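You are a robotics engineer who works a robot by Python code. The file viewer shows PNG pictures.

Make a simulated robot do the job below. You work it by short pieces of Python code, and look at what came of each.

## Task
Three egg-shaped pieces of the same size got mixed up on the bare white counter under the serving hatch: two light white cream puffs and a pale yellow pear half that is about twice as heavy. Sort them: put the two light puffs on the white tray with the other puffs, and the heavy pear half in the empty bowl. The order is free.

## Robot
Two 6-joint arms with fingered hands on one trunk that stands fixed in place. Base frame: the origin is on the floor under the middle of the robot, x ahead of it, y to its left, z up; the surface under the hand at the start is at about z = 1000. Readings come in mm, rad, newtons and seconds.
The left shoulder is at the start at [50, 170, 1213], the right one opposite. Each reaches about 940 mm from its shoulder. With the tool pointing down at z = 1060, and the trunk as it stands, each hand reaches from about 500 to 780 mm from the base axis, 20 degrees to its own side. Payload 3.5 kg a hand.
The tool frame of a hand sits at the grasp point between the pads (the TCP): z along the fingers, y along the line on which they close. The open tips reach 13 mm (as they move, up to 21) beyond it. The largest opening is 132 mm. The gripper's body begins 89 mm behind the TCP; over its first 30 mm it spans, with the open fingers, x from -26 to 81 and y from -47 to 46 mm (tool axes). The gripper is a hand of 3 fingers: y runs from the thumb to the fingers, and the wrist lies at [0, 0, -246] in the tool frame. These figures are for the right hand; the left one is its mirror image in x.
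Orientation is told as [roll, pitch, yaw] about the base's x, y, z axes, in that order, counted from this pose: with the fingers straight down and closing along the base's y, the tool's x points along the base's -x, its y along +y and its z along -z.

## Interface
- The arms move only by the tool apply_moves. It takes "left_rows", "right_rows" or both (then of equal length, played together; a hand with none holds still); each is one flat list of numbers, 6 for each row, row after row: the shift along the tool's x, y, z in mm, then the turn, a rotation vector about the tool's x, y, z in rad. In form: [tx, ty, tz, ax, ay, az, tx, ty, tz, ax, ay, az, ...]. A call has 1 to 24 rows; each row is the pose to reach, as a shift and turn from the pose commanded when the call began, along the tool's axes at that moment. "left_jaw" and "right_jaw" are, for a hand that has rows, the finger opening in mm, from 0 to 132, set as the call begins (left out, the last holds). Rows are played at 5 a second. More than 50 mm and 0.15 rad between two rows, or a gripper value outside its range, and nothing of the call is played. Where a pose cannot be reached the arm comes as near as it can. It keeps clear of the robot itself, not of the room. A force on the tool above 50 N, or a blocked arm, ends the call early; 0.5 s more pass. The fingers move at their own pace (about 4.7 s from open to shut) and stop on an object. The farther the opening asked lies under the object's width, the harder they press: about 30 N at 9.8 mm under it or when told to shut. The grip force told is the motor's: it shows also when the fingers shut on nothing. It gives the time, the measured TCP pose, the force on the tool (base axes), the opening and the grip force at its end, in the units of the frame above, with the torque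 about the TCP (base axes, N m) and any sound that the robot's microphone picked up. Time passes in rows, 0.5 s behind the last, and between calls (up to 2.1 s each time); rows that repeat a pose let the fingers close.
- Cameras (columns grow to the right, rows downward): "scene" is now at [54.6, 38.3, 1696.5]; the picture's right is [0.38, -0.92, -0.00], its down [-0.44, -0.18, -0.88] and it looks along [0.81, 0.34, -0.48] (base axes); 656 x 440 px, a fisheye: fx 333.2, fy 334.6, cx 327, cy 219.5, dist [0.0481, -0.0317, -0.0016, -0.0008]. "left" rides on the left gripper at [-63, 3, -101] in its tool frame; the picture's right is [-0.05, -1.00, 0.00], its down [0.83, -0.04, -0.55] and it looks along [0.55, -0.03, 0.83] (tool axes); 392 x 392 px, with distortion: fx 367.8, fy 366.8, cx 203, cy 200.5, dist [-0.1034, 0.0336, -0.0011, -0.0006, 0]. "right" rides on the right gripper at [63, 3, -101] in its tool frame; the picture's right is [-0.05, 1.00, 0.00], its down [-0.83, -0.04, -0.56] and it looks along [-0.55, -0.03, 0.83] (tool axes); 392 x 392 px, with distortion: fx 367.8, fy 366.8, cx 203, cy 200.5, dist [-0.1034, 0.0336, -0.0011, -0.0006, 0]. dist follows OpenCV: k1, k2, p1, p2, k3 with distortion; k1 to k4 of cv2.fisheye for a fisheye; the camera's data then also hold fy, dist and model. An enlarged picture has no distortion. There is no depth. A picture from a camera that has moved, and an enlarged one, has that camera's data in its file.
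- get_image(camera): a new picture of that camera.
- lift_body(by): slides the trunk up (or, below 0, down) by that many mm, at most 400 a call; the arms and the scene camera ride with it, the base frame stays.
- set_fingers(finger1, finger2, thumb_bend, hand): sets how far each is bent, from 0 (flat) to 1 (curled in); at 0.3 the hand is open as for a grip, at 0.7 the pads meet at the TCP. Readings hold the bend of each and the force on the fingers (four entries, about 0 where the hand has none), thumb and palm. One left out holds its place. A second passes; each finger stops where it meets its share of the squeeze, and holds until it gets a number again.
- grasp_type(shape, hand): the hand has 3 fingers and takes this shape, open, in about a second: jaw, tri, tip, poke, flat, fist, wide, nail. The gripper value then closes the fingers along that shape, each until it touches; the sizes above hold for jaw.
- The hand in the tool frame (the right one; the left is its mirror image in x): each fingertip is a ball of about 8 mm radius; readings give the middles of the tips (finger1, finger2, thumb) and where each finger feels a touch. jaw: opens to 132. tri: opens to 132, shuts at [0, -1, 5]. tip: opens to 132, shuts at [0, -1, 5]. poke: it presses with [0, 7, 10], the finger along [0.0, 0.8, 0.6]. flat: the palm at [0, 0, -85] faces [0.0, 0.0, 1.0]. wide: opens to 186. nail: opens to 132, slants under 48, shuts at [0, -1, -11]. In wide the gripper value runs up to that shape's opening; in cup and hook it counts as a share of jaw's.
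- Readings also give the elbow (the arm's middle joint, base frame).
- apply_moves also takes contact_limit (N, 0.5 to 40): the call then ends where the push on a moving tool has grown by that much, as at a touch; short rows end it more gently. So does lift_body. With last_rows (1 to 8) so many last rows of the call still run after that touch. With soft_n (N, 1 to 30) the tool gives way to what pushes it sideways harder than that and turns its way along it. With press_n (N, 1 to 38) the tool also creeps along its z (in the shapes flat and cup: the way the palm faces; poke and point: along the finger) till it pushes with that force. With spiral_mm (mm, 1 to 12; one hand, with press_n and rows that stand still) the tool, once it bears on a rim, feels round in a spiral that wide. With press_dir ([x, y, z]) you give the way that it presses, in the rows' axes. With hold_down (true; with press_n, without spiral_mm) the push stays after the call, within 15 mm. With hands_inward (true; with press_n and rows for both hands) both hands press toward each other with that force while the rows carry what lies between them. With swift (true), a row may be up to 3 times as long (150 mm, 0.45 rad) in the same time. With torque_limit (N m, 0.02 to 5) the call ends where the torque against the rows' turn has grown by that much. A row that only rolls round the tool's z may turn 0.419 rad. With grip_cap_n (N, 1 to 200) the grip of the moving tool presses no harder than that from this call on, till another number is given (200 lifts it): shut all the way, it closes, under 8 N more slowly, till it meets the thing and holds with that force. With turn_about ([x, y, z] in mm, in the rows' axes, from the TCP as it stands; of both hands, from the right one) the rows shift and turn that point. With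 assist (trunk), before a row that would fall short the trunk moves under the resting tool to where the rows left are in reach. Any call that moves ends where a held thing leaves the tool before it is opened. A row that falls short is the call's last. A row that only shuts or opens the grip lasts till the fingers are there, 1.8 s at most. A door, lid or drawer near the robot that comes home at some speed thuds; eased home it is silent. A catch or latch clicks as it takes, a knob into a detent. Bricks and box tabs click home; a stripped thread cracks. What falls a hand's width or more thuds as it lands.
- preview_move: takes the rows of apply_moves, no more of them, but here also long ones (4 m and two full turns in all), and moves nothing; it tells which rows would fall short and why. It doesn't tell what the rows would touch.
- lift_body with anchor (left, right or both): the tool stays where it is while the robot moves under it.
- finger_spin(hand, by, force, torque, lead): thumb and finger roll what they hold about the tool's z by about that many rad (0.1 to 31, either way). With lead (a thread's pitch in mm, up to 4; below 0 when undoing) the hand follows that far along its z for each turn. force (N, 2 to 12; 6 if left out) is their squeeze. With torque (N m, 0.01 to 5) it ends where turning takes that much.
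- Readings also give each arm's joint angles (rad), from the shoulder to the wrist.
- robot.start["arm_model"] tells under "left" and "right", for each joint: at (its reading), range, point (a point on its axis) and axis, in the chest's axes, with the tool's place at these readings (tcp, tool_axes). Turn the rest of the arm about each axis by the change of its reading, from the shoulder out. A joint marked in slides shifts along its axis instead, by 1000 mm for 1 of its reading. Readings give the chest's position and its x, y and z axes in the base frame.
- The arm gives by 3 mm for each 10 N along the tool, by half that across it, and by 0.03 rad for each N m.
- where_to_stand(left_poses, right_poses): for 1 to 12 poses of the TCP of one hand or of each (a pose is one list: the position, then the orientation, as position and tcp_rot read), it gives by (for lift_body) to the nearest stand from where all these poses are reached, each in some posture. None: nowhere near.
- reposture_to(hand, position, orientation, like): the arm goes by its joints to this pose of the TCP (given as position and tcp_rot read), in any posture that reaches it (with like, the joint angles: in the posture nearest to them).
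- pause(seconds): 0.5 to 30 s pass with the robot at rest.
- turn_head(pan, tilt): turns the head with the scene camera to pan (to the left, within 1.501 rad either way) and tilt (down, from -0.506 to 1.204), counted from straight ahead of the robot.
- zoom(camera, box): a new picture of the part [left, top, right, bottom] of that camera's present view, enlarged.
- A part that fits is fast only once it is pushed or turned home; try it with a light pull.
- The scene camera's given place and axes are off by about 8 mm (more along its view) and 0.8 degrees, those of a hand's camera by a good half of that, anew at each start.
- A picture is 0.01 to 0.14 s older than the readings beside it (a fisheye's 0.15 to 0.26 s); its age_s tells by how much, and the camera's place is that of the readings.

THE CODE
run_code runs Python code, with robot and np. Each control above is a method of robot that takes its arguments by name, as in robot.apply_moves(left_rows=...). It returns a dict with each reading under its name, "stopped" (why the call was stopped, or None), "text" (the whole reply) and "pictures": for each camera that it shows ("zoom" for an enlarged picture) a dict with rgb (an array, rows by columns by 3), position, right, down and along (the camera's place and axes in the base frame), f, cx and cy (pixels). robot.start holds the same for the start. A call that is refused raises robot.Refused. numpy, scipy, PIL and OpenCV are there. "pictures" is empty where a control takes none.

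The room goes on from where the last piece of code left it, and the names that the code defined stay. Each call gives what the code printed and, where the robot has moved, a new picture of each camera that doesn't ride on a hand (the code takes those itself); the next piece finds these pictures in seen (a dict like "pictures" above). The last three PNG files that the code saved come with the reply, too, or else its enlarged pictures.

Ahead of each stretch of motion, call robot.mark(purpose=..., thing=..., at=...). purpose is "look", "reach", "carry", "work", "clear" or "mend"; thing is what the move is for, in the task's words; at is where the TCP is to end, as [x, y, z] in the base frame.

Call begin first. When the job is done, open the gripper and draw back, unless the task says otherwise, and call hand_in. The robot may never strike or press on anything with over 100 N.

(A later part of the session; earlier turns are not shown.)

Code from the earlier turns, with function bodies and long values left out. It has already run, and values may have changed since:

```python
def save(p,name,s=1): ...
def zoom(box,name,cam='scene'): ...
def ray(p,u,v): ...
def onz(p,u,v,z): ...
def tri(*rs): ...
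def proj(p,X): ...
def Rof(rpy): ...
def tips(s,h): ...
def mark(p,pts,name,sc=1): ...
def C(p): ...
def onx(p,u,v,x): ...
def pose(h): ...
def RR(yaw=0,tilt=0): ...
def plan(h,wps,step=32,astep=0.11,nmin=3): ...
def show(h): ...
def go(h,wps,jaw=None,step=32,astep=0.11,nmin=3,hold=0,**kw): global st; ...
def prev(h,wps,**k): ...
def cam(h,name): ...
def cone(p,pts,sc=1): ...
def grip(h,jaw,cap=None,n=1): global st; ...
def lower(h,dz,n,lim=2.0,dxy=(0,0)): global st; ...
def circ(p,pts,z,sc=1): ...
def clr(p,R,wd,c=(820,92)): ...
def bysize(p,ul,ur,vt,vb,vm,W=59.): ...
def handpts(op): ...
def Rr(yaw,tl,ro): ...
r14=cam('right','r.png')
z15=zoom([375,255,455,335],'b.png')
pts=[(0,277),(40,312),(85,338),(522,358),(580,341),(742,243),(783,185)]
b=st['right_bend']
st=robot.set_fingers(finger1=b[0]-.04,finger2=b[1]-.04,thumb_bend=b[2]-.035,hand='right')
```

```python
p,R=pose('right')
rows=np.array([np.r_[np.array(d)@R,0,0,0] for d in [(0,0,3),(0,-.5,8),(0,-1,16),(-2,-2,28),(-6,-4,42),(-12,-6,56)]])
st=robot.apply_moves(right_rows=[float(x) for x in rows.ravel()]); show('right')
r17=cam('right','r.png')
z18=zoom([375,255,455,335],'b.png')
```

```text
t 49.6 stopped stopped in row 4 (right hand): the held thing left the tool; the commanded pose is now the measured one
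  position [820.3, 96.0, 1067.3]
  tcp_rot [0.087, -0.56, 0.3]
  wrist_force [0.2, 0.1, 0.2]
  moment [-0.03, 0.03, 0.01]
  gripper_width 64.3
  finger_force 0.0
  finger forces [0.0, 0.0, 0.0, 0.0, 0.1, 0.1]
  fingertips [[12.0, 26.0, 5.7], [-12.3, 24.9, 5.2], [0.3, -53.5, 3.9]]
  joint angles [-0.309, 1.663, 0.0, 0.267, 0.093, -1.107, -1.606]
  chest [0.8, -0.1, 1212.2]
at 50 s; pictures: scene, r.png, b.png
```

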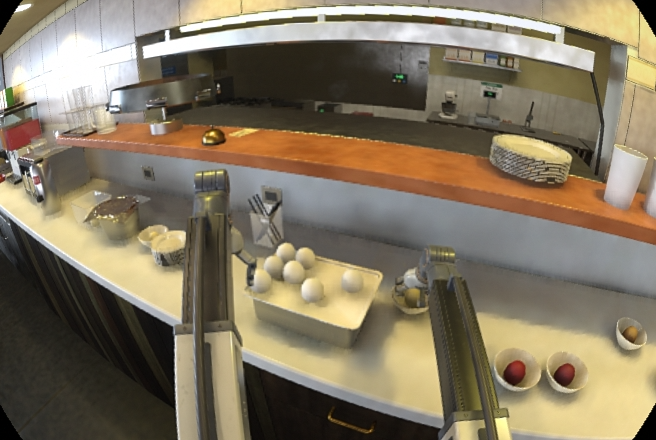

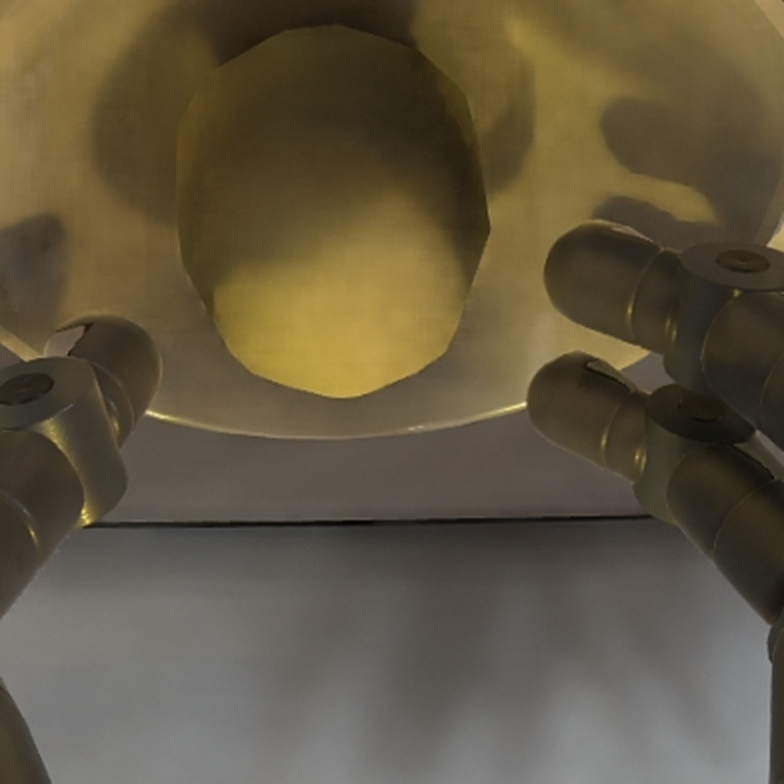

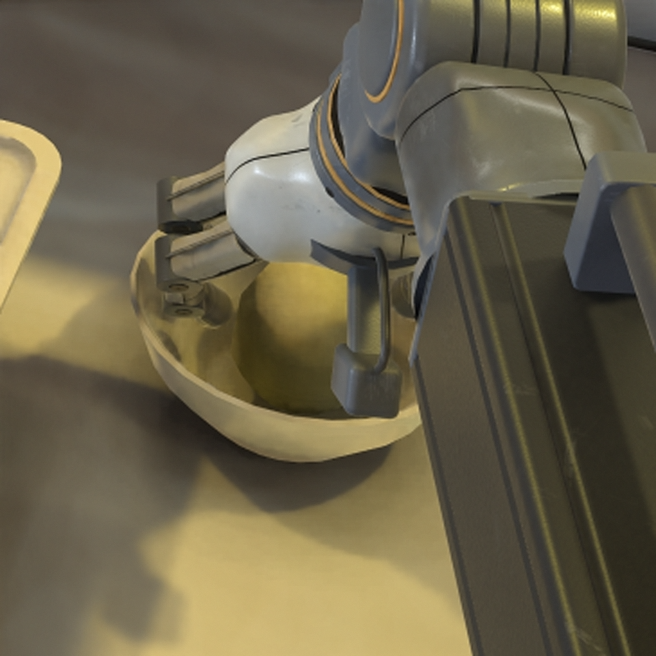

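```python
w=[([810,90,1105],Rr(20,32,4)),([780,50,1150],Rr(16,28,2)),([670,-130,1215],RR(3,10))]
rows,_=plan('right',w,step=34)
t=robot.preview_move(right_rows=[float(x) for x in rows.ravel()])['text'];print(t)
assert 'every row is in reach' in t
robot.mark(purpose='clear',thing='pear half',at=[670,-130,1215])
go('right',w,step=34,jaw=120)
z19=zoom([240,220,400,380],'a.png')
z20=zoom([383,270,439,326],'b.png')
```

```text
every row is in reach
right fingertips at the last pose, as now bent (base frame): [[658.0, -104.0, 1208.0], [682.0, -105.0, 1212.0], [674.0, -182.0, 1211.0]]
t 52.3 stopped None
  position [671.0, -128.7, 1215.2]
  tcp_rot [0.002, -0.176, 0.053]
  wrist_force [-0.1, -0.5, -0.2]
  moment [0.0, 0.02, -0.04]
  gripper_width 118.9
  finger_force 0.1
  finger forces [0.1, 0.0, 0.0, 0.0, 0.0, 0.0]
  fingertips [[11.8, 68.6, 4.8], [-12.0, 66.9, 4.6], [0.0, -68.7, 4.3]]
  joint angles [-0.066, 1.972, 0.0, 0.208, -0.003, -1.796, -1.557]
  chest [0.8, -0.4, 1212.2]
at 52 s; pictures: scene, a.png, b.png
```

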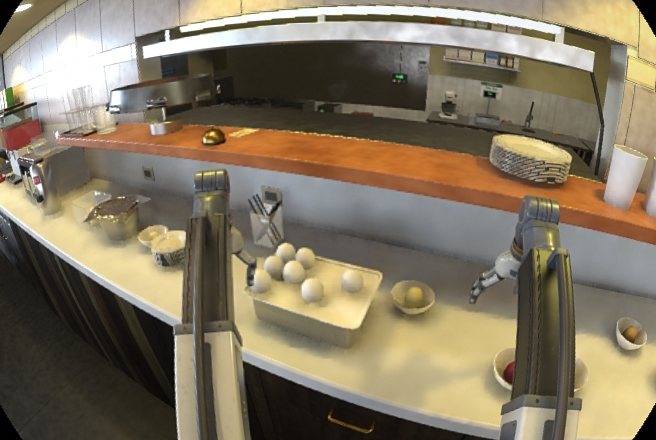

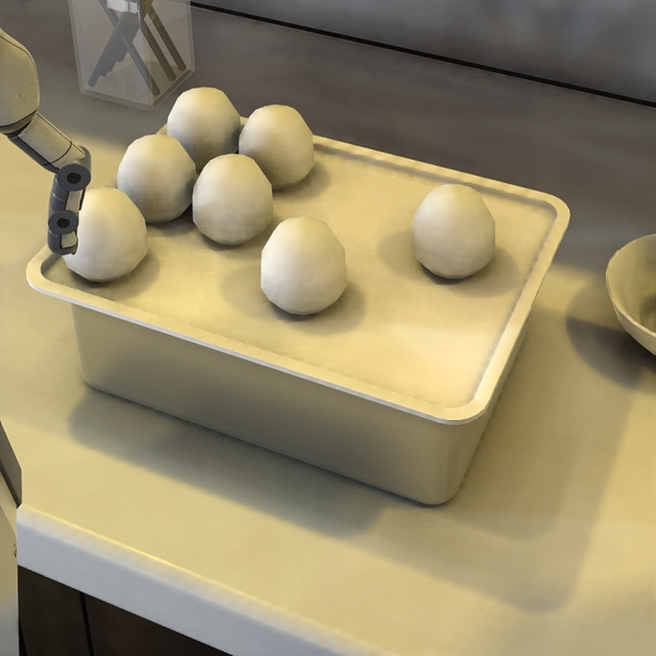

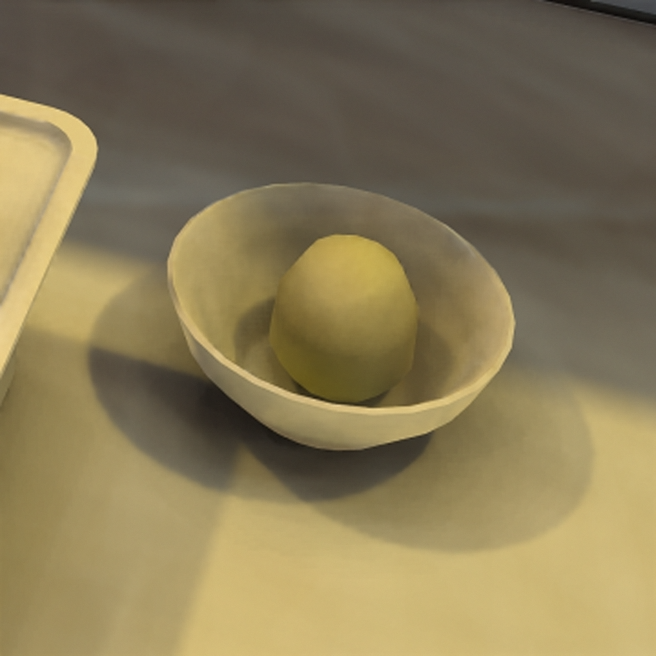

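Request:
hand_in()

```text
Handed in.
```

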